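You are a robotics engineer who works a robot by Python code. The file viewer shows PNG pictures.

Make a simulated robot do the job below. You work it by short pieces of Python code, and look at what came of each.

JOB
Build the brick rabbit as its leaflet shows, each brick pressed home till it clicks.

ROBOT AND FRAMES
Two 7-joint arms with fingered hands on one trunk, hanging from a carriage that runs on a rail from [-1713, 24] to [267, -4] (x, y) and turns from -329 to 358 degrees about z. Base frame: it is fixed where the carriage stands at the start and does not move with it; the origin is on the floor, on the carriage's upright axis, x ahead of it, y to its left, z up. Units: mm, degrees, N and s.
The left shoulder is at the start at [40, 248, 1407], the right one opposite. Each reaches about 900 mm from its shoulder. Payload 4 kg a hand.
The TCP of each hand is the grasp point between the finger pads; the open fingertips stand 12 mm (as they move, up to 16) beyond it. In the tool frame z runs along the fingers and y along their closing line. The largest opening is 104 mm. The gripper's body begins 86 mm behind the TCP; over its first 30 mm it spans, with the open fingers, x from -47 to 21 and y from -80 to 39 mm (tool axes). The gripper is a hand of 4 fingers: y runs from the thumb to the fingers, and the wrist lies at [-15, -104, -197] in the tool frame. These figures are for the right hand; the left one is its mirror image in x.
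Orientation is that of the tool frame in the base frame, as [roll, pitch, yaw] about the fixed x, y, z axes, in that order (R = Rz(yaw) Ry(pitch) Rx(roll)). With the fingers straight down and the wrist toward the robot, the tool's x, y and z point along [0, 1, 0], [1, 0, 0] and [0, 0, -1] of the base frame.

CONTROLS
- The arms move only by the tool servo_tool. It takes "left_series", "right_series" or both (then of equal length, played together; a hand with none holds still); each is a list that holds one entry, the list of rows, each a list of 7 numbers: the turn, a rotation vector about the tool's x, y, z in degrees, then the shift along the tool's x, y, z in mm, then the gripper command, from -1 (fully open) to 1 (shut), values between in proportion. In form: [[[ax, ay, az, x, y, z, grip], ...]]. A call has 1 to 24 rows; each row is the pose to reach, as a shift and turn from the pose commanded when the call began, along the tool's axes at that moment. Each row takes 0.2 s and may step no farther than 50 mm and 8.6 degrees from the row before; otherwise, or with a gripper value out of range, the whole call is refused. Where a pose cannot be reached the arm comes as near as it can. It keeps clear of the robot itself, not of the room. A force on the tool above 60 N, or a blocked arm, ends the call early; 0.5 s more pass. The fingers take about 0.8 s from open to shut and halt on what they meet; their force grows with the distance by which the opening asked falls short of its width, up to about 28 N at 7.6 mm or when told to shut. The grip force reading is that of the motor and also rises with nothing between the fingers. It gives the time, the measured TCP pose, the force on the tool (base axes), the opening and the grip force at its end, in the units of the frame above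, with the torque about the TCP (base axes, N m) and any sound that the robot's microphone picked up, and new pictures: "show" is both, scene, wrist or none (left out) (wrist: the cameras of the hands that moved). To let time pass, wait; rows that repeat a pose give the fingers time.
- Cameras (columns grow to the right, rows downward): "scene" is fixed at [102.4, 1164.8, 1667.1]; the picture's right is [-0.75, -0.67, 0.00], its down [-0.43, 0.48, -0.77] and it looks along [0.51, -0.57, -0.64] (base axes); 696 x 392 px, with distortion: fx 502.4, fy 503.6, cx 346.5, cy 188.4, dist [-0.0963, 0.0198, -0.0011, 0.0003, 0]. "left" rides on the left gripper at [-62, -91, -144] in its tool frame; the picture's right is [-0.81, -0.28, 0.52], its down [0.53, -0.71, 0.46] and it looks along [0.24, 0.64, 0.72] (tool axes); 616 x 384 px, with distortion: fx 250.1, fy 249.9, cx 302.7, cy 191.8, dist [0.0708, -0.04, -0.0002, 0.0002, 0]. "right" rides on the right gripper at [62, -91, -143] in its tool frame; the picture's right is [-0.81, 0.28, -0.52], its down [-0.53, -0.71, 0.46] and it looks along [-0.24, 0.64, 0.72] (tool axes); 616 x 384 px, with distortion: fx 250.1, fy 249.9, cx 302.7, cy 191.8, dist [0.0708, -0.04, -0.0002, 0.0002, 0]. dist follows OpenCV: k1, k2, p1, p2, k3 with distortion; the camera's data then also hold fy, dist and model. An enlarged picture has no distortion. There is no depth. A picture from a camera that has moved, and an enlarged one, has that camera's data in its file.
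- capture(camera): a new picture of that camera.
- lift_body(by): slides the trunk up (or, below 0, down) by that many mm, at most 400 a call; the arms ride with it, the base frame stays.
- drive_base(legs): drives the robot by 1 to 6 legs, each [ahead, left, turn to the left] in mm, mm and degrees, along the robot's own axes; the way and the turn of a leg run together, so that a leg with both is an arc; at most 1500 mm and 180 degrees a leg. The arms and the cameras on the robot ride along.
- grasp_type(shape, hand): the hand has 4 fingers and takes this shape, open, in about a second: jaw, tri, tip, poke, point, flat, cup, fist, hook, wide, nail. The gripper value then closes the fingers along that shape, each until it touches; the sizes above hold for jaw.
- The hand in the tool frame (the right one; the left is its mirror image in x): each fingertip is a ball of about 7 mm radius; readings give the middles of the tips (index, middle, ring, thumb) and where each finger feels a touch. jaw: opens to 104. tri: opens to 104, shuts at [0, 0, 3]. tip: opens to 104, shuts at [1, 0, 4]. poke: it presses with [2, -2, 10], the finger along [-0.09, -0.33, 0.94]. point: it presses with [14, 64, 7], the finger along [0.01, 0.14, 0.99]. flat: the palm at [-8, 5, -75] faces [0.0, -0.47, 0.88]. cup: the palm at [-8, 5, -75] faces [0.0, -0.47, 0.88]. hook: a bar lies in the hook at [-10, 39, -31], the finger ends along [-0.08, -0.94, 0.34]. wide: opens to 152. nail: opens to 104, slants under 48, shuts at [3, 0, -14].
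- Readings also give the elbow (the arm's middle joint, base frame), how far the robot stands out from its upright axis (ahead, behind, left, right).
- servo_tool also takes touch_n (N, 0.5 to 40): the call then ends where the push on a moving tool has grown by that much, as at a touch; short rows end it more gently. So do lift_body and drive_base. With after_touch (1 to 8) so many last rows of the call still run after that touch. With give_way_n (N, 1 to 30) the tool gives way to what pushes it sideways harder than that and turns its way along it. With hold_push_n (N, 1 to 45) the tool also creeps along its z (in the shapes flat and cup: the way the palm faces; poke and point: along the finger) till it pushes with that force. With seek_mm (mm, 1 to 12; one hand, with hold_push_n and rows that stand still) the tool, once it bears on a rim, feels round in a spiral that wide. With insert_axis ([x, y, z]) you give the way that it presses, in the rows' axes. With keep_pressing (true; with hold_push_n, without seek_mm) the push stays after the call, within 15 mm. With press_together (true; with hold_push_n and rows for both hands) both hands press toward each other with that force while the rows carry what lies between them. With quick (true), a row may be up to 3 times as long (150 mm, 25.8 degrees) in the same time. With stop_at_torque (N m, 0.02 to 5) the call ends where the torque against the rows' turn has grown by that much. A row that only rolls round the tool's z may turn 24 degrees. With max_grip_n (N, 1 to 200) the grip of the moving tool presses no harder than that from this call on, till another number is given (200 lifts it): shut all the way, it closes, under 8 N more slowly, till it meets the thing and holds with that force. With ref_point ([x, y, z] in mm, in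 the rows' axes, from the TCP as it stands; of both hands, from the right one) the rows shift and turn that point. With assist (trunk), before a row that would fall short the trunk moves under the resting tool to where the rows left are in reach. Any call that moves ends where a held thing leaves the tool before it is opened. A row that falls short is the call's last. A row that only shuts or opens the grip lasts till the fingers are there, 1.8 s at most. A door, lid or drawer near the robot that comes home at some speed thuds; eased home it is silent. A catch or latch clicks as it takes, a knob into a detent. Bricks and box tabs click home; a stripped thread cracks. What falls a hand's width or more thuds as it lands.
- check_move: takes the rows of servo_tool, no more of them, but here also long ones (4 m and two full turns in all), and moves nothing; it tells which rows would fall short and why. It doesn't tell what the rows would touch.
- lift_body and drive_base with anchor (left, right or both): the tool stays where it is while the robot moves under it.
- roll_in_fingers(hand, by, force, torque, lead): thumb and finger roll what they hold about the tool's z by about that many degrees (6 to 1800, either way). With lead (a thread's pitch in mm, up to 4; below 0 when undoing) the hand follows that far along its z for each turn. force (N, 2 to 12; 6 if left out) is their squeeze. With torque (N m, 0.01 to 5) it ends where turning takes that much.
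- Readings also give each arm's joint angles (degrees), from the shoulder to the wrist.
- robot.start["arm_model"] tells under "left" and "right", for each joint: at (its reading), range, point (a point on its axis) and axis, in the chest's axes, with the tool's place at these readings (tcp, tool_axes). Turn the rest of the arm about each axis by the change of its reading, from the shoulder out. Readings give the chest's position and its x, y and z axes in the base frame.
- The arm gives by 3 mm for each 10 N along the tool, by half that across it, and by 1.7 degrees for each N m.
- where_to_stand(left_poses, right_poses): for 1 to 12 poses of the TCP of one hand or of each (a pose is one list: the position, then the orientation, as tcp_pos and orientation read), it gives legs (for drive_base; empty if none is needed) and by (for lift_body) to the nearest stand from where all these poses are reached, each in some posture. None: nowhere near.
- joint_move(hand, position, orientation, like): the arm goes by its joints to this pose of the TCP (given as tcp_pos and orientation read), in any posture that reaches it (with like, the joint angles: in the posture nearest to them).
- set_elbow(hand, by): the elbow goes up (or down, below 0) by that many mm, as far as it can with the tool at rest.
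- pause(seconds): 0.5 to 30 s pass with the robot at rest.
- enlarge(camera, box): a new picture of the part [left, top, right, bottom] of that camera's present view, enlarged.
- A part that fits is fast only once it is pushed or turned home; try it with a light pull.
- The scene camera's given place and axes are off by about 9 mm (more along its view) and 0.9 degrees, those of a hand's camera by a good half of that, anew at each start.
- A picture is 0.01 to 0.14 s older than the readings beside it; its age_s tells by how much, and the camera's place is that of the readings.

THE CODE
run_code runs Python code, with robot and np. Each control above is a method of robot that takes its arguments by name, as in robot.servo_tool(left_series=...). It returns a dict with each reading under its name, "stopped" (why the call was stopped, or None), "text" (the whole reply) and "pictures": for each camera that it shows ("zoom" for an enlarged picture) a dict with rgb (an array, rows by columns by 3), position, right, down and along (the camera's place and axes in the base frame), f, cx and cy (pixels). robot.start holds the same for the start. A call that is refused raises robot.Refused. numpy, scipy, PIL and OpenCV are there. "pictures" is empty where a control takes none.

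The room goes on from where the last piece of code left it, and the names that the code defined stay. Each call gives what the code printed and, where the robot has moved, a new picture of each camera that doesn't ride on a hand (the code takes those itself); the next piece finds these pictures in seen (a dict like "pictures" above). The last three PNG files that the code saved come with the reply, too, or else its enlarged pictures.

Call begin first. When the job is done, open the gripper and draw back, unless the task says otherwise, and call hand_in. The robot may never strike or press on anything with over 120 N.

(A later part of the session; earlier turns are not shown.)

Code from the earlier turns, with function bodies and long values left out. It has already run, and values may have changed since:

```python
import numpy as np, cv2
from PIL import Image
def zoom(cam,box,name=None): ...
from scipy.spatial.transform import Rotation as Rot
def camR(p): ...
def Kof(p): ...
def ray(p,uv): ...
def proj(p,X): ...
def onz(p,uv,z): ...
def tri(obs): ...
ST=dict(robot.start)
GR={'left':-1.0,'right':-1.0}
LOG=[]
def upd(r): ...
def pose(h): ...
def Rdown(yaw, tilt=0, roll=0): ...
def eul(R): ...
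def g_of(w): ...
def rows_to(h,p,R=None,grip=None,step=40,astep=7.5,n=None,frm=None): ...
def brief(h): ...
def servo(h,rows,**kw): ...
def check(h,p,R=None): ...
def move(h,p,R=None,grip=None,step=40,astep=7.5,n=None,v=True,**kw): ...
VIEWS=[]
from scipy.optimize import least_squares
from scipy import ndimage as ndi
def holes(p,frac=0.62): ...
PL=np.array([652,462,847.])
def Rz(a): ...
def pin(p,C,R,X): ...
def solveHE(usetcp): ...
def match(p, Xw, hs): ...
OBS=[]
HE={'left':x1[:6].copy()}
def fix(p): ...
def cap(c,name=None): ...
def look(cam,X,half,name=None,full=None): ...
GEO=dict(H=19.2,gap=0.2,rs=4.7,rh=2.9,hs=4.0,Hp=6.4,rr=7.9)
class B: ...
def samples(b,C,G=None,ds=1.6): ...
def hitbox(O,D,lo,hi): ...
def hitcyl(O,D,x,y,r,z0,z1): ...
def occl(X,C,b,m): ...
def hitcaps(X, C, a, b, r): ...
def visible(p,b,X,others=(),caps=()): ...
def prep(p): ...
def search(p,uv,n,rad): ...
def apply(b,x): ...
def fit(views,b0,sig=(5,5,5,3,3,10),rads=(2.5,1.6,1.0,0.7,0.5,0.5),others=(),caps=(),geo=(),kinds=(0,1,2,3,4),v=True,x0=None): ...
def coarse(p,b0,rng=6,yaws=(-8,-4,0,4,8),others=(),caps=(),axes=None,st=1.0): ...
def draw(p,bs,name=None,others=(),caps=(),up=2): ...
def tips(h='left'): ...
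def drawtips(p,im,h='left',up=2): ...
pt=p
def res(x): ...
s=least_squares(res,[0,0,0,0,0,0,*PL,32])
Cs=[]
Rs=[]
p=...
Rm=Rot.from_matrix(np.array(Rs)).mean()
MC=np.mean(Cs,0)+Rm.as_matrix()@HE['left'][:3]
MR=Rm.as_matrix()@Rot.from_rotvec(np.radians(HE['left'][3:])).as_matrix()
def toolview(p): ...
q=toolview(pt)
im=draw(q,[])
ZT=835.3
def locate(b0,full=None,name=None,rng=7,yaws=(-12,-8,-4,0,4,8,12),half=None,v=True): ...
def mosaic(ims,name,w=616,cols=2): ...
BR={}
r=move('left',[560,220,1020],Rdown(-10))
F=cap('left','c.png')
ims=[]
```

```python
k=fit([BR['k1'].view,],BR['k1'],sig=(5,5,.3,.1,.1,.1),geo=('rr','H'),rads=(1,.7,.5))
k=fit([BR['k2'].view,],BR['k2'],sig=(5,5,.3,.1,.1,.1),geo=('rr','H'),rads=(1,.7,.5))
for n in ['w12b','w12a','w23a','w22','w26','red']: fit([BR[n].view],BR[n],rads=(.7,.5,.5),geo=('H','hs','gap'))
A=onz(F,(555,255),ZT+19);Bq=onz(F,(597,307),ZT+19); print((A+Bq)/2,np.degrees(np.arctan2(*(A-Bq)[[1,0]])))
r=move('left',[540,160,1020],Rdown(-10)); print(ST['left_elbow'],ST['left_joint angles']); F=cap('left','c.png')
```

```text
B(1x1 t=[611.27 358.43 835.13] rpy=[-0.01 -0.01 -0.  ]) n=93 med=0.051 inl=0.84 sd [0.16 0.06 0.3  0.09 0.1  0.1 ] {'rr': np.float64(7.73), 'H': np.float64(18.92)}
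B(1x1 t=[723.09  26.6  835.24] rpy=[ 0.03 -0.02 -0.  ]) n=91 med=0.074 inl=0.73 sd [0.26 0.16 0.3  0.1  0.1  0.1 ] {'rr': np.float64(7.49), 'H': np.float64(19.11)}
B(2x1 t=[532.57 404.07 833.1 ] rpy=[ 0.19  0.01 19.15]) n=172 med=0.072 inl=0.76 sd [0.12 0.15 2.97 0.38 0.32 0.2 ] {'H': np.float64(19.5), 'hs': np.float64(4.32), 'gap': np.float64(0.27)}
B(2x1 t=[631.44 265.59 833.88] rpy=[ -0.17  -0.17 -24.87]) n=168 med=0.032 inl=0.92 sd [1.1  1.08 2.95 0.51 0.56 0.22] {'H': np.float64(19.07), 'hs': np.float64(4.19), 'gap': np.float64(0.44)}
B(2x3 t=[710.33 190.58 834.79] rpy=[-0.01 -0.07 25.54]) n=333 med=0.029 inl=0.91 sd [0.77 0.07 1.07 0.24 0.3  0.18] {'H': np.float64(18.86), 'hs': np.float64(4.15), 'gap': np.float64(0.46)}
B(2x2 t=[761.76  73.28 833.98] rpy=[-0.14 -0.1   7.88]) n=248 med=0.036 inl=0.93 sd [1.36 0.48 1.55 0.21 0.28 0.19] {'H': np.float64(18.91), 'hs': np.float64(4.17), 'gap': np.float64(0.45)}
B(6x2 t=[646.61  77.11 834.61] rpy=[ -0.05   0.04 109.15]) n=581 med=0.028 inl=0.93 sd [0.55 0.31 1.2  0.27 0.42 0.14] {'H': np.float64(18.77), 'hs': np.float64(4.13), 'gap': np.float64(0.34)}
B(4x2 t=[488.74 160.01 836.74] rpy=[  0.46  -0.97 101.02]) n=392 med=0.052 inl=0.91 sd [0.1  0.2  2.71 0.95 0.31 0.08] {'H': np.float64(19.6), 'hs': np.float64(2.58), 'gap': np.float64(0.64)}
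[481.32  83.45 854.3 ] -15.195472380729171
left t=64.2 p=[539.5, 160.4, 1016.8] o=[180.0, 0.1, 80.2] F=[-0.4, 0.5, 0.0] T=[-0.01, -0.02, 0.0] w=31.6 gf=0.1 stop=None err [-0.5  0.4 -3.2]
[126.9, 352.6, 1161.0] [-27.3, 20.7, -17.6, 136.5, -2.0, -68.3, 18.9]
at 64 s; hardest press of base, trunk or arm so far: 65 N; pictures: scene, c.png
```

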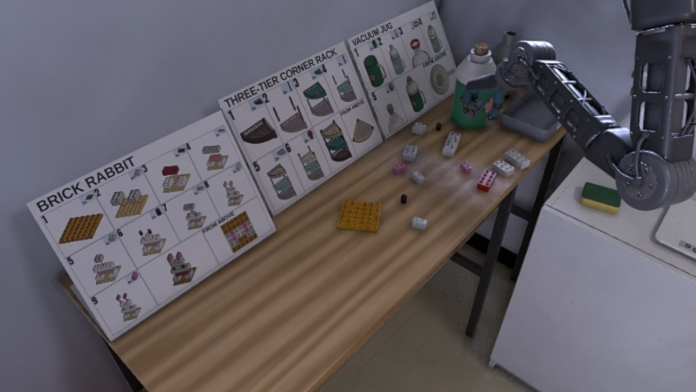

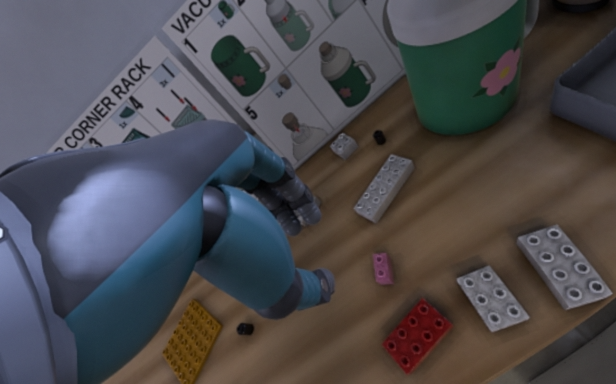

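```python
GEO.update(rr=7.65,H=19.0,gap=0.42,hs=4.17)
A=onz(F,(541,232),ZT+19);Bq=onz(F,(587,304),ZT+19); print((A+Bq)/2,np.degrees(np.arctan2(*(A-Bq)[[1,0]])))
ya=np.degrees(np.arctan2(*(A-Bq)[[1,0]]))
BR['w24']=locate(B(4,2,[*((A+Bq)/2)[:2],ZT],ya),F)
BR['w23b']=locate(B(2,3,[481,83,ZT],75),F)
mosaic([draw(BR[n].view,[BR[n]],up=1) for n in ('w24','w23b')],'a.png')
PLATE=B(6,6,[660.3,470.55,ZT],32.15,'plate'); BR['plate']=PLATE
S=cap('scene')
SV={}
for n in ['plate','w12b','w12a','pinkA','w23a','w22','w26','pinkB','red','w23b','w24']:
    b=BR[n]; p=look('scene',b.t+[0,0,10],max(b.nx,b.ny)*6+45,None,S); SV[n]=p
mosaic([draw(SV[n],[BR[n]],up=1) for n in ('plate','w12b','w22','w24')],'b.png')
```

```text
[471.46  21.55 854.3 ] -22.752803523856763
B(4x2 t=[472.72  20.09 835.02] rpy=[ -0.03   0.   -17.38]) n=417 med=0.047 inl=0.89 sd [0.04 0.08 0.23 0.09 0.09 0.09] {}
B(2x3 t=[482.17  82.92 835.11] rpy=[-0.01  0.03 78.41]) n=332 med=0.040 inl=0.89 sd [0.04 0.04 0.24 0.09 0.09 0.11] {}
at 64 s; hardest press of base, trunk or arm so far: 65 N; pictures: a.png, b.png
```

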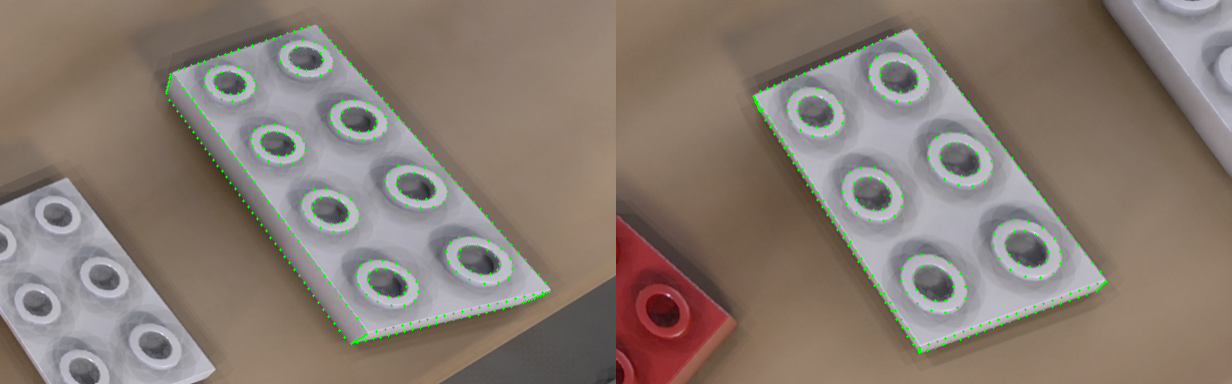

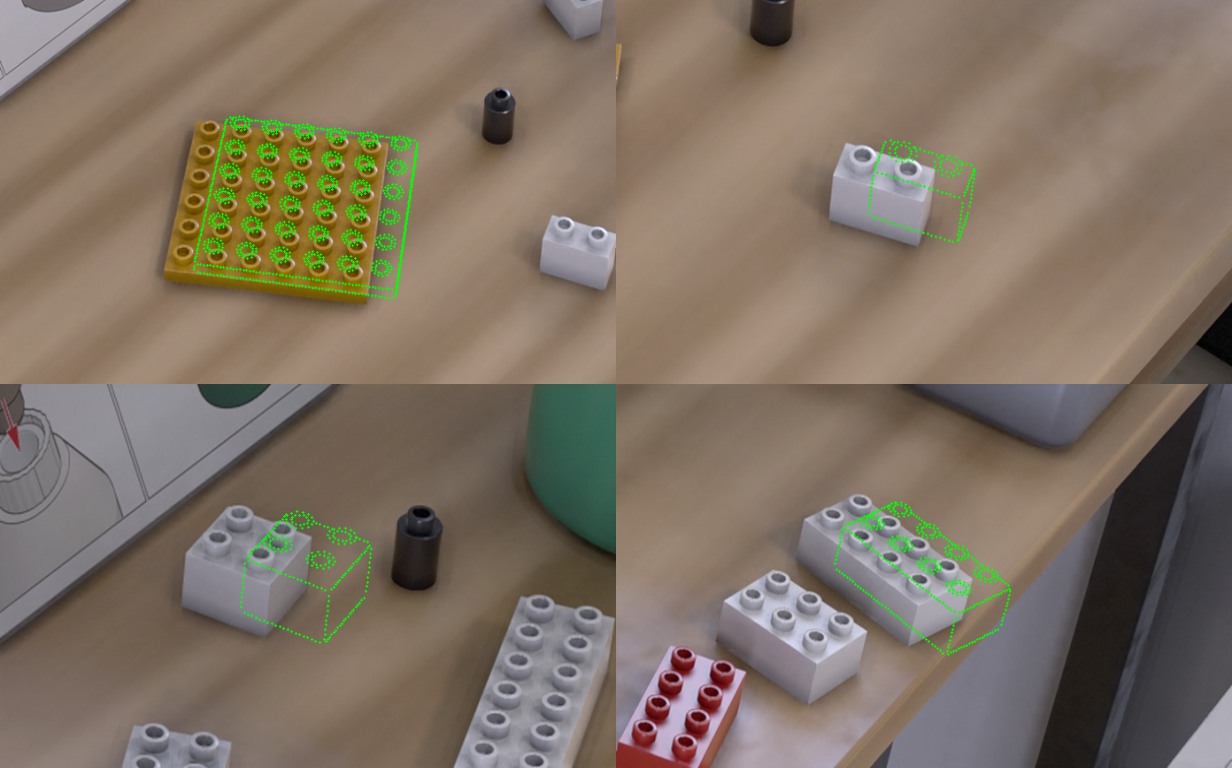

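```python
obs=[]
for n,p in SV.items():
    b=BR[n].copy(); b.t=b.t-17*S['right']
    b=coarse(p,b,rng=7,yaws=(0,),axes=[S['right'],S['down']]); b=fit([p],b,sig=(3,3,3,.5,.5,1),rads=(1.5,1,.8),v=False)
    loc=np.array([0,0,b.H()]); uv=pin(p,p['position'],camR(p),(b.t+b.R@loc)[None])[0]
    obs.append((p,BR[n].t+BR[n].R@loc,uv)); print(n,b.q,(b.t-BR[n].t)@camR(S))
def res(x):
    out=[]
    for p,X,uv in obs:
        Rc=camR(p);C=p['position']+Rc@x[:3];Rc=Rc@Rot.from_rotvec(np.radians(x[3:])).as_matrix()
        out+=list((pin(p,C,Rc,X[None])[0]-uv)/p['f']*np.linalg.norm(X-C)/0.5)
    return np.array(out+list(x/[8,8,12,1,1,1]))
s=least_squares(res,np.zeros(6),loss='soft_l1'); print(s.x); print(s.fun[:-6].reshape(-1,2)*.5); HE['scene']=s.x.copy()
```

```text
plate (1281, 0.09308098997183784, 0.6908665105386417) [-14.44   1.42  -7.76]
w12b (160, 0.059906087973384495, 0.825) [-13.9    0.95  -1.22]
w12a (163, 0.06639974282907032, 0.8466257668711656) [-16.06  -0.31  -0.27]
pinkA (164, 0.07768184590289415, 0.8475609756097561) [-17.06   0.01  -0.33]
w23a (321, 0.09653335021814273, 0.6822429906542056) [-19.04  -1.17  -0.93]
w22 (238, 0.07323977237965898, 0.8067226890756303) [-20.38  -1.92  -0.5 ]
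w26 (566, 0.1344303731348742, 0.5653710247349824) [-19.16  -2.18  -1.71]
pinkB (166, 0.08006301687668203, 0.7771084337349398) [-17.28  -2.13   0.81]
red (408, 0.12745815596306265, 0.6053921568627451) [-16.2   -2.17   1.29]
w23b (320, 0.06123534794127557, 0.84375) [-15.87  -2.47  -0.42]
w24 (396, 0.09264892110165876, 0.7171717171717171) [-16.4   -3.13  -0.36]
[-0.72 -5.   10.82 -0.15  0.79  0.54]
[[-0.81  0.21]
 [ 0.21 -0.23]
 [-0.31 -0.11]
 [-0.19 -0.27]
 [ 0.61  0.21]
 [ 0.12  0.01]
 [ 0.2   0.09]
 [ 0.78  0.3 ]
 [ 1.    0.19]
 [-0.83 -0.22]
 [-1.08 -0.18]]
at 64 s; hardest press of base, trunk or arm so far: 65 N; pictures: none, as the robot has not moved
```

```python
def T_inv(t,R,b): 
    c=b.copy(); c.t=R.T@(b.t-t); c.R=R.T@b.R; return c
def T_fwd(t,R,b):
    c=b.copy(); c.t=R@b.t+t; c.R=R@b.R; return c
def rel(d=(0,0,0),rv=(0,0,0),grip=None,n=1,hold=0,**kw):
    g=GR['left'] if grip is None else grip
    d=np.array(d,float);rv=np.array(rv,float)
    n=max(n,int(np.ceil(np.linalg.norm(d)/40)),int(np.ceil(np.linalg.norm(rv)/7.5)))
    rows=[[*map(float,rv*(i+1)/n),*map(float,d*(i+1)/n),float(g)] for i in range(n)]
    rows+=[rows[-1]]*hold
    r=servo('left',rows,**kw)
    return r
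def extra(r):
    return ' | '.join(l for l in r['text'].split('\n') if not l.startswith(('right','trunk','robot x','stands','chest','time_s','left_tcp','left_ori','left_wrist','left_ft','left_grip','left_shape','left_joint','left joints','left_elbow','hardest','stops so','left_fingertips')))
def fcaps():
    f=np.array(ST['left_fingertips']); c=[]
    for i in ((0,1) if ST['left_shape']=='tri' else (0,)):
        c.append((f[i],f[i]+[0,8,-18],8.5)); c.append((f[i]+[0,8,-18],f[i]+[0,14,-45],10))
    c.append((f[3],f[3]+[0,-3,-16],10.5)); c.append((f[3]+[0,-3,-16],f[3]+[-2,-4,-40],11))
    return c
def addmask(p):
    im=cv2.GaussianBlur(p['rgb'].astype(np.float32),(0,0),2)
    m=(im[...,2]>1.3*im[...,0]+4)&(im[...,1]>1.15*im[...,0]+2)
    p['mask']=ndi.binary_dilation(ndi.binary_opening(m,iterations=2),iterations=6); return p
def tlook(Xt,half,name=None):
    full=toolview(cap('left'))
    p=look('left',Xt,half,name,full); return addmask(toolview(p))
def goto(p,R,**kw):
    r=move('left',p,R,**kw)
    if r['stopped']: raise Exception(r['stopped'])
    return r
def gpose(b,yaw,h=17.5):
    return b.t+[0,0,h],Rdown(yaw)
b=BR['w23b']; t,R=gpose(b,-11.6)
print(check('left',t+[0,0,45],R))
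goto(t+[0,0,110],R,grip=g_of(70)); goto(t+[0,0,40],R); print(ST['left_elbow'],ST['left_joint angles'])
bt=T_inv(*pose('left'),b); p=tlook(bt.t,45); bt=fit([p],bt,sig=(3,3,1,.3,.3,3),caps=fcaps()); draw(p,[bt],'a.png',caps=fcaps())
```

```text
every row is in reach
left fingertips at the last pose, as now bent (base frame): [[501.0, 69.0, 895.0], [505.0, 87.0, 895.0], [479.0, 109.0, 954.0], [457.0, 88.0, 896.0]]
left t=65.2 p=[481.5, 82.4, 967.4] o=[180.0, 0.0, 78.2] F=[-0.1, 1.0, 0.3] T=[0.02, 0.05, -0.05] w=68.8 gf=0.1 stop=None err [-0.7 -0.5  4.8]
left t=66.2 p=[481.9, 83.4, 891.3] o=[180.0, 0.1, 78.2] F=[-0.4, 0.1, -0.4] T=[0.02, 0.0, -0.01] w=68.8 gf=0.0 stop=None err [-0.3  0.5 -1.3]
[90.9, 304.4, 1165.3] [-32.9, 13.1, -29.0, 117.3, -21.6, -48.4, 27.2]
B(2x3 t=[-0.43  0.17 58.11] rpy=[179.94   0.19  -0.25]) n=312 med=0.038 inl=0.96 sd [0.1  0.15 0.31 0.2  0.2  0.14] {}
at 66 s; hardest press of base, trunk or arm so far: 65 N; pictures: scene, a.png
```

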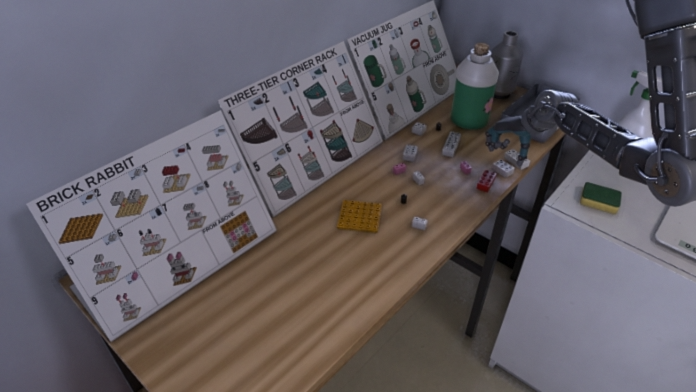

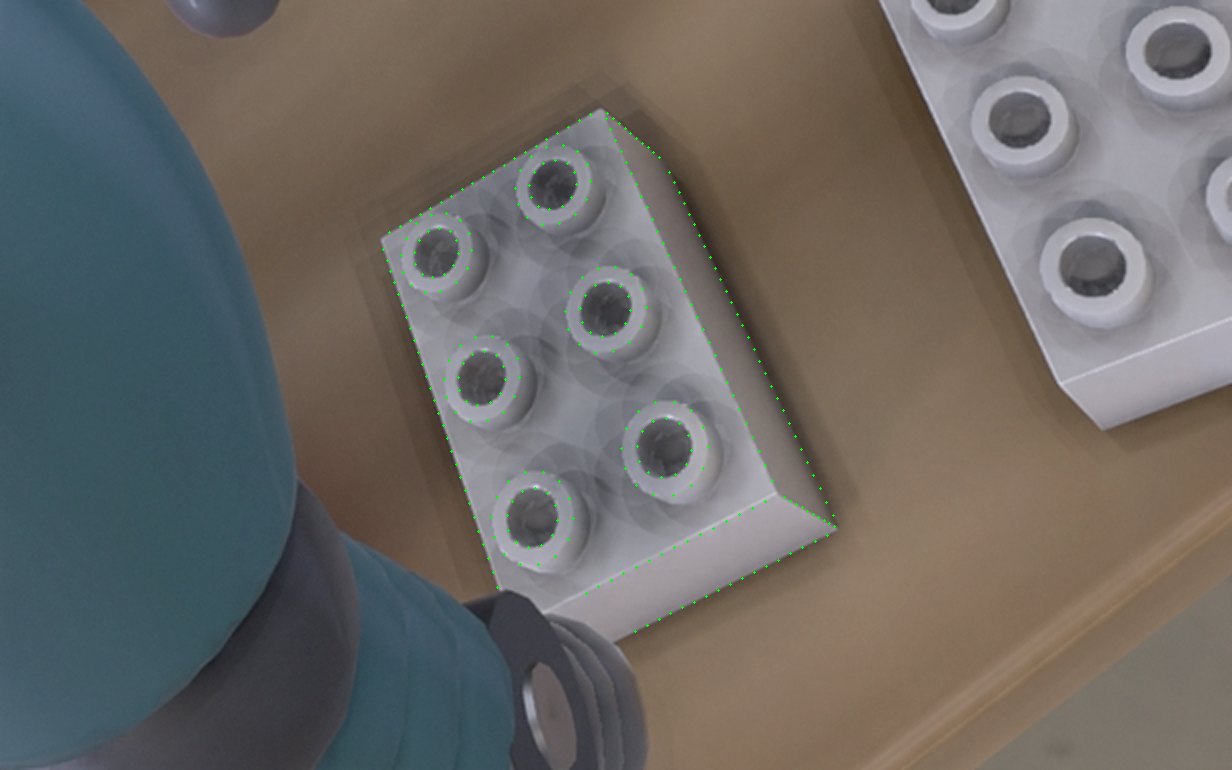

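```python
def tyaw(b):  # yaw of brick about tool z, relative to nearest multiple of 90
    a=np.degrees(np.arctan2(b.R[1,0],b.R[0,0])); return (a+45)%90-45
def shifted(b,d,rv=(0,0,0)): return T_inv(np.array(d,float),Rot.from_rotvec(np.radians(rv)).as_matrix(),b)
d=bt.t-[0,0,17.5]; rv=[0,0,tyaw(bt)]
r=rel(d,rv,n=4,hold=1); print(brief('left'),extra(r)); bt=shifted(bt,d,rv)
p=tlook(bt.t-[0,0,10],42); bt=fit([p],bt,sig=(3,3,2,.5,.5,3),caps=fcaps()); i1=draw(p,[bt],caps=fcaps(),up=1)
r=rel(grip=g_of(50),hold=1); print(brief('left'),extra(r))
r=rel(grip=1,hold=2,max_grip_n=20); print(brief('left'),extra(r),ST['left_fingertips'])
p=tlook(bt.t-[0,0,10],42); bt=fit([p],bt,sig=(3,3,2,3,3,3),caps=fcaps()); i2=draw(p,[bt],caps=fcaps(),up=1)
mosaic([i1,i2],'a.png')
```

```text
left t=67.4 p=[479.6, 82.5, 848.7] o=[-180.0, 0.0, 78.8] F=[-0.2, 0.4, -0.6] T=[-0.02, 0.02, 0.01] w=68.8 gf=0.1 stop=None 
B(2x3 t=[ 1.8   2.85 19.41] rpy=[-179.59   -0.04    0.29]) n=205 med=0.087 inl=0.62 sd [0.17 0.24 0.5  0.3  0.28 0.2 ] {}
left t=68.8 p=[479.4, 82.4, 848.7] o=[-180.0, 0.0, 78.8] F=[0.6, -0.9, -0.3] T=[0.01, 0.0, 0.0] w=50.1 gf=0.1 stop=None left_mean force: [-0.16, -0.21, -0.13]
left t=70.0 p=[479.4, 82.4, 848.7] o=[-180.0, 0.0, 78.8] F=[0.3, -0.3, -0.2] T=[-0.01, -0.01, -0.04] w=39.4 gf=20.1 stop=None left_mean force: [-0.04, 0.24, 0.17] | left_touch: [[-9.2, 24.0, 4.2], [8.7, 24.9, 4.0], -, [-0.1, -24.3, 3.6]] [[-9.3, 28.8, 3.5], [9.2, 28.9, 4.2], [24.8, -7.5, -62.8], [0.2, -29.6, 3.8]]
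B(2x3 t=[ 0.98  1.01 15.2 ] rpy=[-179.97    0.35    0.17]) n=190 med=0.043 inl=0.91 sd [0.18 0.37 0.51 0.42 0.28 0.22] {}
at 70 s; hardest press of base, trunk or arm so far: 65 N; pictures: scene, a.png
```

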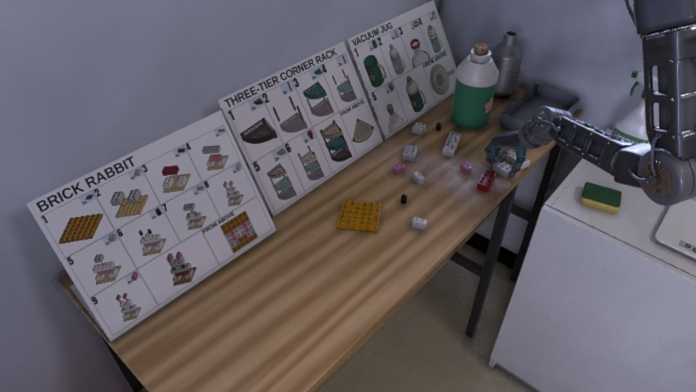

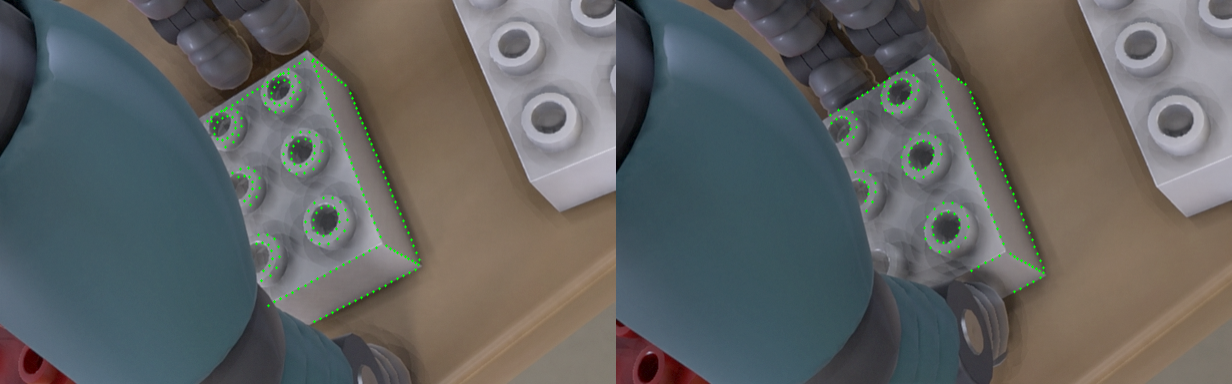

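```python
def tfit(p,b,sig=(3,3,2,2,2,3),rng=3,yaws=(0,),others=(),v=True):
    c=coarse(p,b,rng=rng,yaws=yaws,axes=[p['right'],p['down']],caps=fcaps(),others=others,st=0.6)
    x0=np.r_[(c.t+c.R@[0,0,c.H()/2])-(b.t+b.R@[0,0,b.H()/2]),np.degrees(Rot.from_matrix(c.R@b.R.T).as_rotvec())]
    return fit([p],b,sig=sig,rads=(1.2,0.8,0.6,0.45,0.4),caps=fcaps(),others=others,v=v,x0=x0)
r=rel(grip=g_of(58),hold=2); print(brief('left'))
d=bt.t-[0,0,18.3]; d[1]=0.5
r=rel(d,n=2,hold=2); print(brief('left'),extra(r)); bt=shifted(bt,d)
p=tlook(bt.t-[0,0,10],42); bt=tfit(p,bt,sig=(3,3,2,.5,.5,3)); i1=draw(p,[bt],caps=fcaps(),up=1)
mosaic([i1],'a.png')
```

```text
left t=71.4 p=[479.4, 82.4, 848.7] o=[-180.0, 0.0, 78.8] F=[0.9, -0.6, 0.2] T=[0.05, 0.02, -0.01] w=59.1 gf=0.1 stop=None
left t=72.3 p=[481.5, 85.5, 852.2] o=[-180.0, 0.0, 78.8] F=[0.6, -0.4, -0.4] T=[0.01, 0.0, -0.01] w=58.8 gf=0.0 stop=None left_mean force: [0.36, 0.01, -0.14]
B(2x3 t=[-0.78 -0.85 17.79] rpy=[179.95   0.31   0.3 ]) n=245 med=0.036 inl=0.89 sd [0.13 0.22 0.35 0.26 0.24 0.17] {}
at 72 s; hardest press of base, trunk or arm so far: 65 N; pictures: scene, a.png
```

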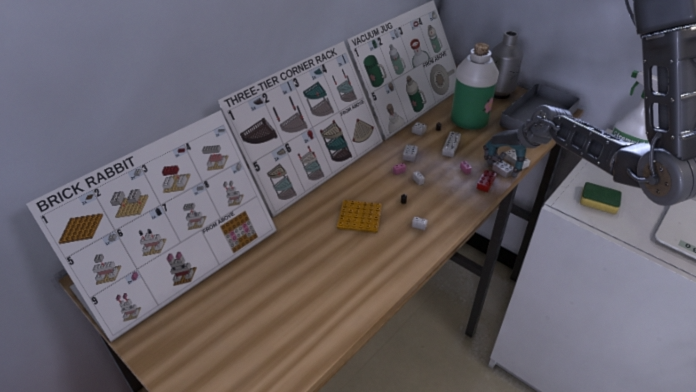

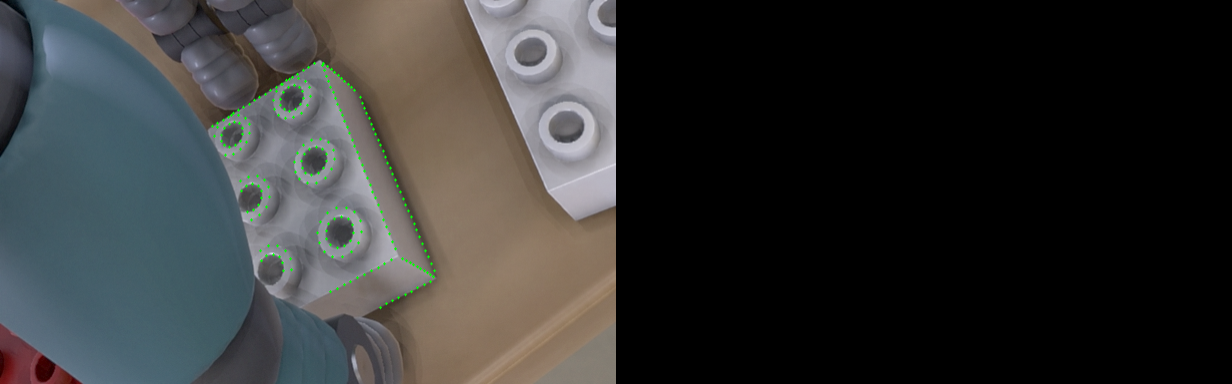

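```python
r=rel(grip=g_of(50),hold=1)
r=rel(grip=1,hold=2,max_grip_n=26); print(brief('left'),extra(r),ST['left_fingertips'])
p=tlook(bt.t-[0,0,10],42); bt=tfit(p,bt); i1=draw(p,[bt],caps=fcaps(),up=1)
r=rel((0,0,-70),n=5,hold=1); print(brief('left'),extra(r))
p=tlook(bt.t-[0,0,10],42); bt=tfit(p,bt); i2=draw(p,[bt],caps=fcaps(),up=1)
mosaic([i1,i2],'a.png')
# rabbit frame = plate frame: x along rows (front->back), y across (right->left)
def slot(pl,nx,ny,r0,c0,layer,kind='box'):
    # nx rows from r0, ny columns from c0
    loc=np.array([(r0+(nx-1)/2-2.5)*16,(c0+(ny-1)/2-2.5)*16,GEO['Hp']+layer*LH])
    return B(nx,ny,pl.t+pl.R@loc,pl.R,kind)
LH=19.2
tg=slot(PLATE,3,2,1,4,0); print(tg)
goto(pose('left')[0]+[30,60,40],pose('left')[1])
goto(tg.t+[0,0,90],Rdown(32.15)); print(ST['left_elbow'],ST['left_joint angles'])
cap('left','b.png')
```

```text
left t=74.9 p=[481.2, 85.5, 852.0] o=[-180.0, 0.0, 78.8] F=[0.1, -0.2, -0.1] T=[0.01, -0.01, 0.02] w=37.0 gf=25.8 stop=None left_mean force: [-0.3, -0.09, 0.1] | left_touch: [[-7.4, 23.6, 4.1], [9.5, 23.2, 4.0], -, [0.4, -24.1, 3.4]] [[-7.9, 28.8, 4.2], [9.4, 27.2, 3.6], [25.0, -7.2, -63.0], [0.8, -29.2, 2.6]]
B(2x3 t=[-0.93  0.4  17.18] rpy=[179.58   0.7   -1.31]) n=209 med=0.037 inl=0.91 sd [0.14 0.26 0.4  0.35 0.27 0.18] {}
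left t=76.4 p=[481.6, 83.3, 922.2] o=[-180.0, 0.0, 78.8] F=[0.4, 0.7, -0.8] T=[0.02, 0.03, 0.03] w=36.9 gf=25.6 stop=None left_touch: [[-8.9, 24.2, 3.6], [8.5, 22.3, 4.0], -, [0.7, -23.9, 2.9]]
B(2x3 t=[-0.93  0.4  17.18] rpy=[179.58   0.7   -1.31]) n=211 med=0.058 inl=0.84 sd [0.14 0.26 0.4  0.36 0.29 0.2 ] {}
B(3x2 t=[636.5  493.39 840.3 ] rpy=[ 0.    0.   32.15])
left t=77.4 p=[511.5, 144.2, 960.5] o=[-180.0, 0.1, 78.8] F=[-0.6, -0.8, -0.2] T=[-0.01, 0.03, -0.01] w=37.0 gf=26.6 stop=None err [-0.1  0.9 -1.7]
left t=80.0 p=[639.2, 492.5, 931.0] o=[-180.0, -0.1, 121.7] F=[-0.2, 0.1, -0.2] T=[-0.01, -0.02, 0.0] w=37.1 gf=25.9 stop=None err [ 2.7 -0.9  0.7]
[193.0, 409.8, 1170.2] [-16.0, 30.0, 10.0, 99.6, 11.2, -55.5, 34.8]
at 80 s; hardest press of base, trunk or arm so far: 65 N; pictures: scene, a.png, b.png
```

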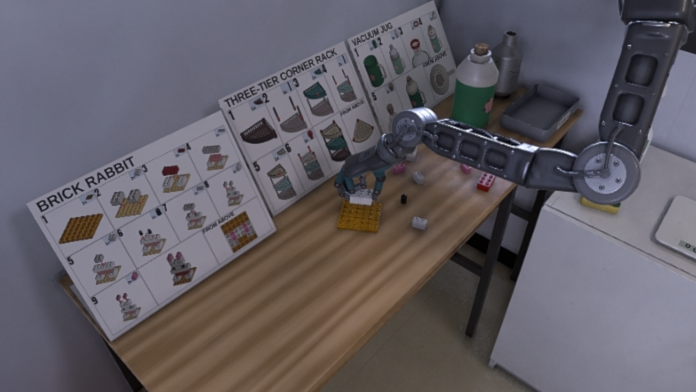

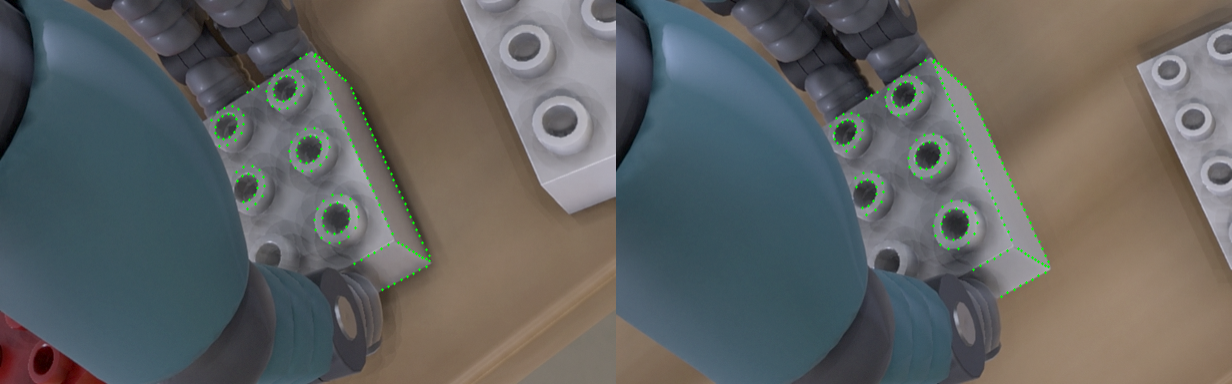

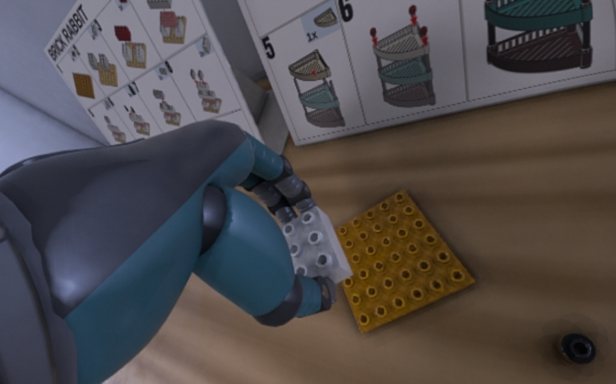

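```python
_ls=__import__('scipy.optimize',fromlist=['x']).least_squares
def least_squares(f,x0,**kw):
    x0=np.array(x0,float)
    if 'loss' in kw: return _ls(f,x0,**kw)
    s=_ls(lambda z:f(x0+(z-1.0)),np.ones_like(x0),max_nfev=kw.get('max_nfev',100)); s.x=x0+s.x-1.0; return s
PLACED=[]   # bricks in the plate frame
def inplate(pl,b): return T_fwd(pl.t,pl.R,b)
def align_err(bt,pt,spec):
    tg=slot(pt,*spec)
    # error of the held brick in the slot's frame
    e=tg.R.T@(bt.t-tg.t); Rr=tg.R.T@bt.R
    a=np.degrees(np.arctan2(Rr[1,0],Rr[0,0])); k=np.round(a/90)*90
    if bt.kind=='round': k=a
    Rr=Rr@Rz(-k)
    return e,np.degrees(Rot.from_matrix(Rr).as_rotvec()),tg
def measure(bt,spec,name='a.png',v=True,hsig=(1,1,1,1.5,1.5,1.5)):
    pt=T_inv(*pose('left'),PLATE); oth=[inplate(pt,o) for o in PLACED]
    p=tlook(bt.t-[0,0,10],max(30,max(bt.nx,bt.ny)*7+18)); bt=tfit(p,bt,sig=hsig,rng=1.8,others=oth,v=v)
    q=tlook(pt.t+[-8,0,-5],62); pt=tfit(q,pt,sig=(2,2,1.5,.3,.3,.5),others=oth+[bt],v=v)
    oth=[inplate(pt,o) for o in PLACED]
    e,er,tg=align_err(bt,pt,spec); print('ERR',e,er)
    if name: mosaic([draw(p,[bt],others=oth,caps=fcaps(),up=1),draw(q,[pt]+oth,others=[bt],caps=fcaps(),up=1)],name)
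    return bt,pt,e,er,tg
def correct(bt,e,er,tg,h,n=2,hold=2,**kw):
    # move so that the brick sits h above the slot
    Rd=Rot.from_rotvec(-np.radians(tg.R@er)).as_matrix()
    d=tg.t+tg.R@[0,0,h]-Rd@bt.t
    r=rel(d,-(tg.R@er),n=n,hold=hold,**kw); print('cmd',d,-(tg.R@er),brief('left'),extra(r)); return r
spec=(3,2,1,4,0)
bt,pt,e,er,tg=measure(bt,spec,None)
correct(bt,e,er,tg,12,n=5)
bt,pt,e,er,tg=measure(bt,spec)
ps=look('scene',pose('left')[0]-[0,0,15],45); draw(ps,[T_fwd(*pose('left'),bt),PLATE],'b.png',up=1)
```

```text
B(2x3 t=[-0.47  0.21 17.05] rpy=[-179.95    0.46   -0.11]) n=208 med=0.044 inl=0.85 sd [0.13 0.25 0.37 0.34 0.27 0.19] {}
B(6x6 t=[-29.78   6.75  96.5 ] rpy=[179.87  -0.1   89.53]) n=1051 med=0.044 inl=0.90 sd [0.04 0.07 0.18 0.15 0.18 0.06] {}
ERR [ 1.57 -2.82 74.5 ] [ 0.6  -0.05 -0.35]
cmd [ 2.83 -1.69 62.51] [ 0.05 -0.6  -0.35] left t=81.4 p=[636.3, 495.0, 869.3] o=[179.9, 0.4, 122.2] F=[0.8, -0.5, -0.2] T=[-0.01, 0.01, 0.02] w=36.6 gf=26.2 stop=None left_mean force: [0.36, 0.35, -0.17] | left_touch: [[-7.9, 23.2, 3.9], [8.1, 23.7, 4.6], -, [0.9, -24.1, 3.4]]
B(2x3 t=[-0.86  0.16 17.06] rpy=[-179.9     0.06    0.39]) n=195 med=0.033 inl=0.92 sd [0.13 0.24 0.35 0.34 0.27 0.18] {}
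B(6x6 t=[-33.31   8.25  32.95] rpy=[-179.61   -0.12   89.99]) n=853 med=0.052 inl=0.87 sd [0.04 0.09 0.18 0.14 0.18 0.06] {}
ERR [-0.13  0.56 10.65] [-0.34 -0.03 -0.39]
at 81 s; hardest press of base, trunk or arm so far: 65 N; pictures: scene, a.png, b.png
```

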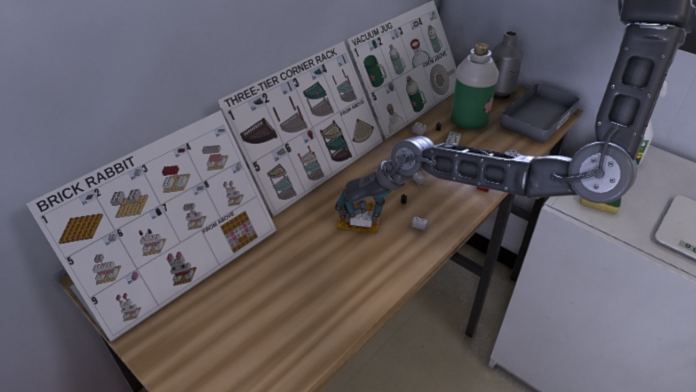

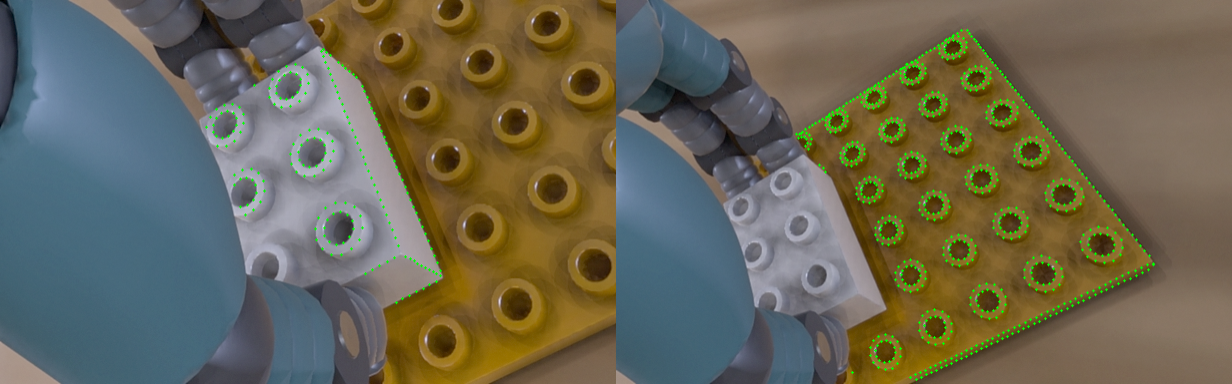

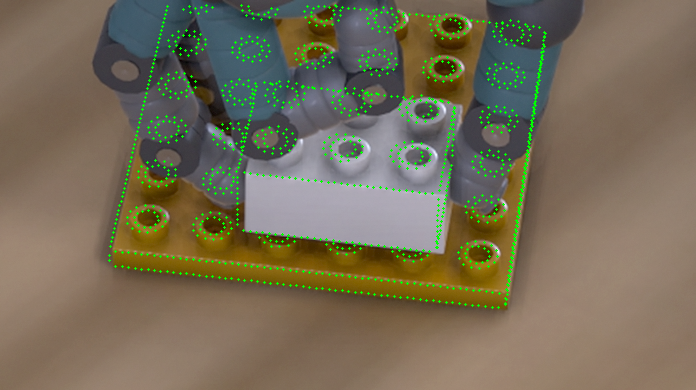

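```python
correct(bt,e,er,tg,6,n=2)
bt,pt,e,er,tg=measure(bt,spec,None)
if np.hypot(*e[:2])<0.9:
    d=tg.t+tg.R@[0,0,-1]-bt.t
    r=rel(d,n=7,touch_n=3); print(brief('left'),extra(r))
    bt,pt,e,er,tg=measure(bt,spec)
```

```text
cmd [-0.63  0.12  4.65] [ 0.02  0.34 -0.39] left t=82.3 p=[634.7, 493.9, 864.3] o=[-180.0, 0.5, 122.7] F=[-0.9, 1.1, -0.6] T=[0.04, 0.0, -0.03] w=36.6 gf=26.3 stop=None left_mean force: [0.32, 0.04, -0.4] | left_touch: [[-9.0, 23.3, 4.2], [7.7, 23.0, 3.3], -, [-0.3, -24.2, 3.3]]
B(2x3 t=[-1.32  0.13 17.11] rpy=[-179.98   -0.03   -0.64]) n=204 med=0.040 inl=0.88 sd [0.13 0.24 0.36 0.34 0.27 0.18] {}
B(6x6 t=[-32.64   8.02  29.29] rpy=[-179.59   -0.09   90.5 ]) n=843 med=0.056 inl=0.86 sd [0.04 0.1  0.18 0.14 0.18 0.07] {}
ERR [-0.19 -0.67  6.94] [-0.44 -0.06  1.14]
left t=84.0 p=[635.3, 494.4, 862.5] o=[-179.9, 0.5, 122.7] F=[0.5, -0.6, 1.5] T=[-0.02, 0.01, 0.04] w=36.6 gf=26.1 stop=stopped in row 6 (left hand): the force on the tool changed by as much as was asked; the commanded pose now lies on the row's line, as far along as the tool got left_touch: [[-8.5, 22.9, 4.3], [7.9, 23.1, 4.2], -, [-0.3, -23.6, 3.2]] | stopped in row 6 (left hand): the force on the tool changed by as much as was asked; the commanded pose now lies on the row's line, as far along as the tool got
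B(2x3 t=[-1.4   0.05 17.06] rpy=[-180.      0.04   -0.91]) n=200 med=0.037 inl=0.86 sd [0.13 0.24 0.36 0.34 0.28 0.18] {}
B(6x6 t=[-33.27   8.45  25.6 ] rpy=[-179.62    0.02   89.05]) n=840 med=0.053 inl=0.86 sd [0.04 0.1  0.18 0.14 0.18 0.07] {}
ERR [0.13 0.06 3.32] [-0.34  0.02 -0.04]
at 84 s; hardest press of base, trunk or arm so far: 65 N; pictures: scene, a.png
```

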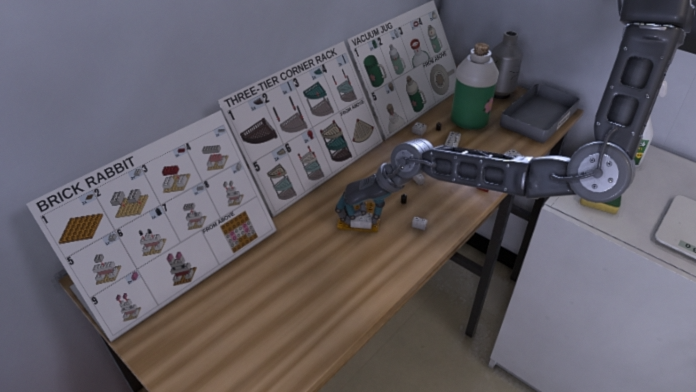

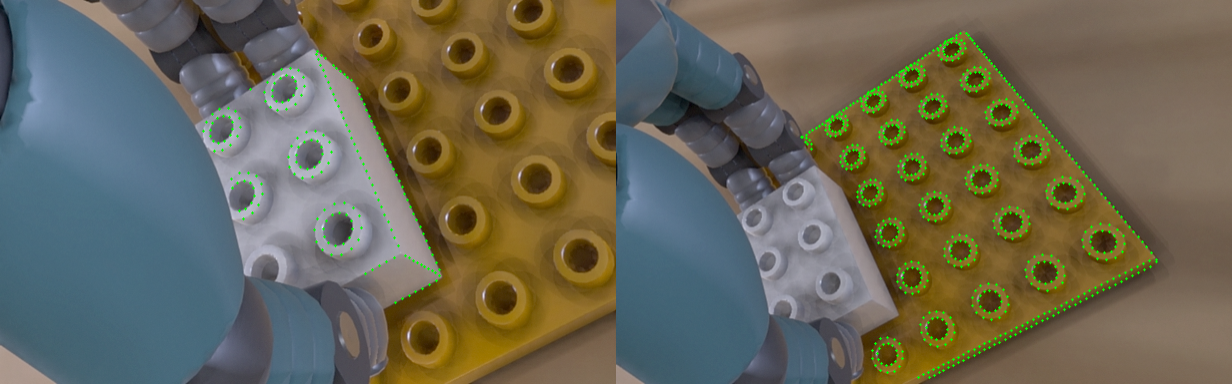

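```python
r=rel(hold=9,hold_push_n=15); print(brief('left'),extra(r))
bt,pt,e,er,tg=measure(bt,spec)
```

```text
left t=86.4 p=[636.6, 495.7, 856.9] o=[179.9, 0.6, 122.7] F=[-4.9, -1.8, 15.8] T=[-0.05, 0.07, 0.02] w=36.6 gf=26.1 stop=None left_mean force: [-4.32, -1.16, 12.6] | left_touch: [[-9.0, 22.8, 4.3], [8.5, 21.8, 2.9], -, [0.7, -26.4, 4.1]]
B(2x3 t=[-1.05 -1.07 16.52] rpy=[179.92   0.45  -0.7 ]) n=207 med=0.036 inl=0.89 sd [0.13 0.26 0.38 0.35 0.27 0.19] {}
B(6x6 t=[-33.06   6.96  21.91] rpy=[-179.52   -0.21   89.19]) n=835 med=0.058 inl=0.84 sd [0.04 0.1  0.18 0.14 0.18 0.07] {}
ERR [0.4  0.17 0.1 ] [-0.02 -0.3  -0.11]
at 86 s; hardest press of base, trunk or arm so far: 65 N; pictures: scene, a.png
```

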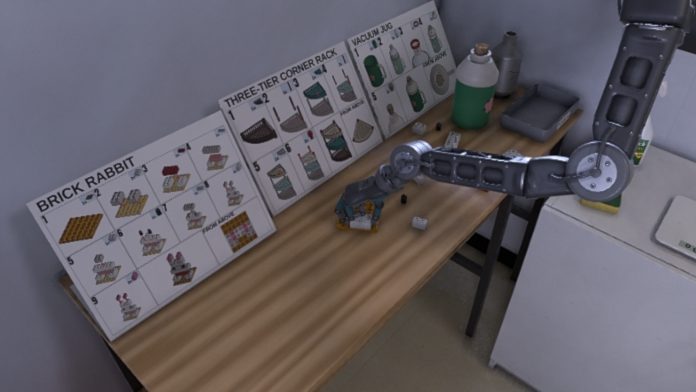

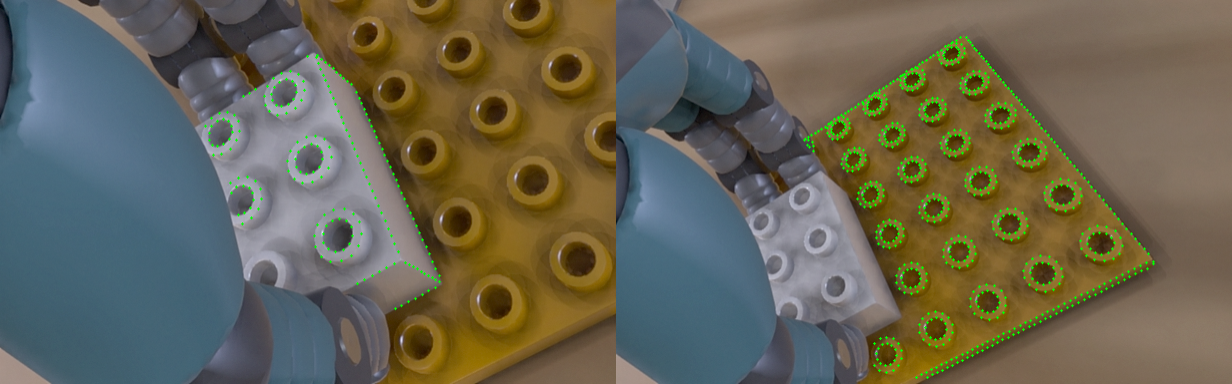

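```python
print(r['text'])
r=rel(hold=9,hold_push_n=25); print(brief('left'),extra(r))
bt,pt,e,er,tg=measure(bt,spec)
ps=look('scene',pose('left')[0]-[0,0,15],45); draw(ps,[],'b.png',up=1)
```

```text
time_s: 86.4
left_tcp_pos: [636.6, 495.7, 856.9]
left_orientation: [179.9, 0.6, 122.7]
left_wrist_force: [-4.9, -1.8, 15.8]
left_mean force: [-4.32, -1.16, 12.6]
left_ft_torque: [-0.05, 0.07, 0.02]
left_gripper_width: 36.6
left_gripper_force: 26.1
left_shape: tri
left_fingertips: [[-8.5, 26.2, 4.1], [8.5, 25.8, 4.0], [24.7, -3.7, -64.8], [0.5, -29.8, 3.1]]
left_touch: [[-9.0, 22.8, 4.3], [8.5, 21.8, 2.9], -, [0.7, -26.4, 4.1]]
left_joint angles: [-12.5, 25.7, 7.1, 86.1, 6.8, -44.3, 35.2]
left_elbow: [210.1, 387.4, 1156.7]
right_tcp_pos: [758.9, 25.3, 1408.4]
right_orientation: [145.2, -0.3, 90.5]
right_wrist_force: [0.0, -0.9, -0.1]
right_mean force: [-0.02, -0.25, 0.26]
right_ft_torque: [-0.03, 0.0, 0.0]
right_gripper_width: 103.5
right_gripper_force: 0.1
right_shape: jaw
right_fingertips: [[6.4, 57.6, 3.1], [-11.6, 59.1, 4.4], [-27.8, 59.3, 0.5], [0.1, -59.7, 2.7]]
right_joint angles: [55.5, 5.1, -50.0, 114.9, -8.9, -99.7, 47.9]
right_elbow: [519.1, -257.0, 1278.6]
left joints allow a turn about the tool's z of: [40.0, -140.0]
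trunk travel left (down, up): [-570.0, 193.0]
robot x, y, heading: [199.8, -4.7, 0.1]
stands out: [618.0, 94.0, 555.0, 330.0]
chest position: [200.5, -2.9, 1449.0]
chest axes: [[1.0, -0.0019, -0.0001], [0.0019, 1.0, 0.0007], [0.0001, -0.0007, 1.0]]
hardest press of base, trunk or arm so far: 65 N
stops so far: 1
left t=88.6 p=[640.2, 495.3, 857.2] o=[179.7, 0.5, 122.6] F=[-7.5, -1.6, 26.8] T=[-0.18, 0.27, 0.04] w=36.1 gf=26.5 stop=None left_mean force: [-7.17, -1.88, 23.94] | left_touch: [[-9.3, 23.6, 7.3], [7.7, 20.1, 4.2], -, [1.5, -29.1, 4.8]]
B(2x3 t=[-0.9  -2.54 16.4 ] rpy=[179.95   0.72  -0.52]) n=209 med=0.045 inl=0.92 sd [0.13 0.26 0.39 0.35 0.27 0.19] {}
B(6x6 t=[-32.94   5.4   21.79] rpy=[-179.5    -0.3    89.31]) n=838 med=0.053 inl=0.84 sd [0.04 0.09 0.18 0.14 0.19 0.07] {}
ERR [0.42 0.17 0.07] [ 0.22 -0.35 -0.17]
at 89 s; hardest press of base, trunk or arm so far: 65 N; pictures: scene, a.png, b.png
```

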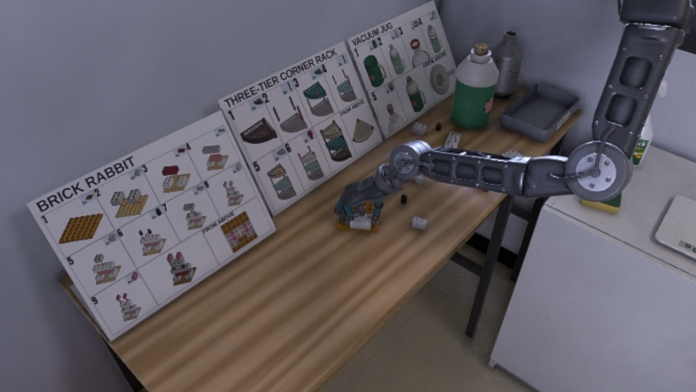

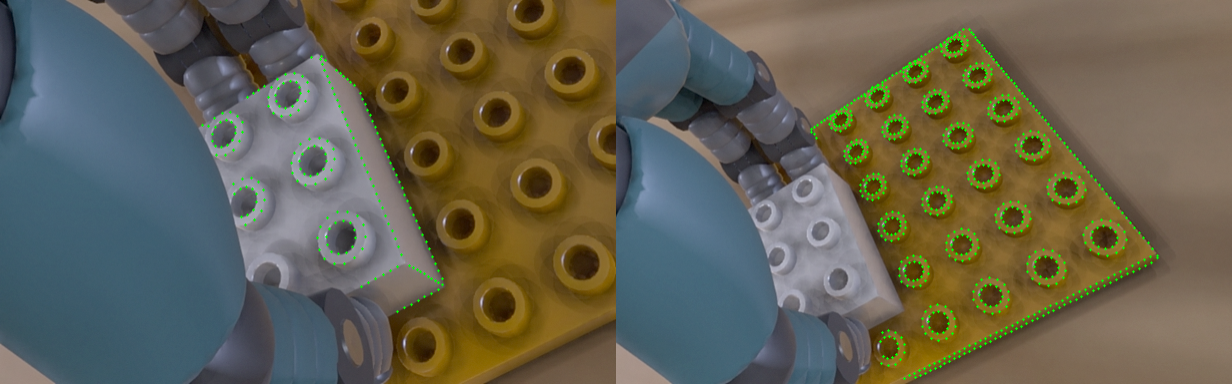

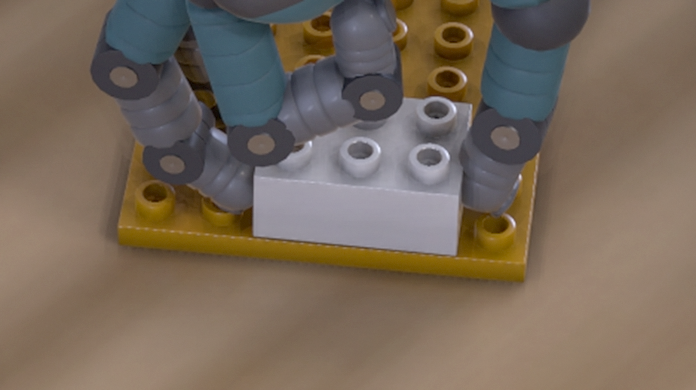

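```python
for t in LOG:
    for l in t.split('\n'):
        if any(k in l.lower() for k in ('sound','click','heard','micro')): print(t[:16],l)
print(r.keys())
ps=look('scene',tg.t@pose('left')[1].T+pose('left')[0]+[-8,13,0],20); draw(ps,[],'b.png',up=2)
p=tlook(bt.t+[-16,0,0],16); draw(p,[],'a.png',up=2)
```

```text
dict_keys(['stopped', 'text', 'time_s', 'left_tcp_pos', 'left_orientation', 'left_wrist_force', 'left_mean force', 'left_ft_torque', 'left_gripper_width', 'left_gripper_force', 'left_shape', 'left_fingertips', 'left_touch', 'left_joint angles', 'left_elbow', 'right_tcp_pos', 'right_orientation', 'right_wrist_force', 'right_mean force', 'right_ft_torque', 'right_gripper_width', 'right_gripper_force', 'right_shape', 'right_fingertips', 'right_joint angles', 'right_elbow', "left joints allow a turn about the tool's z of", 'trunk travel left (down, up)', 'robot x, y, heading', 'stands out', 'chest position', 'chest axes', 'hardest press of base, trunk or arm so far', 'stops so far', 'pictures'])
at 89 s; hardest press of base, trunk or arm so far: 65 N; pictures: b.png, a.png
```

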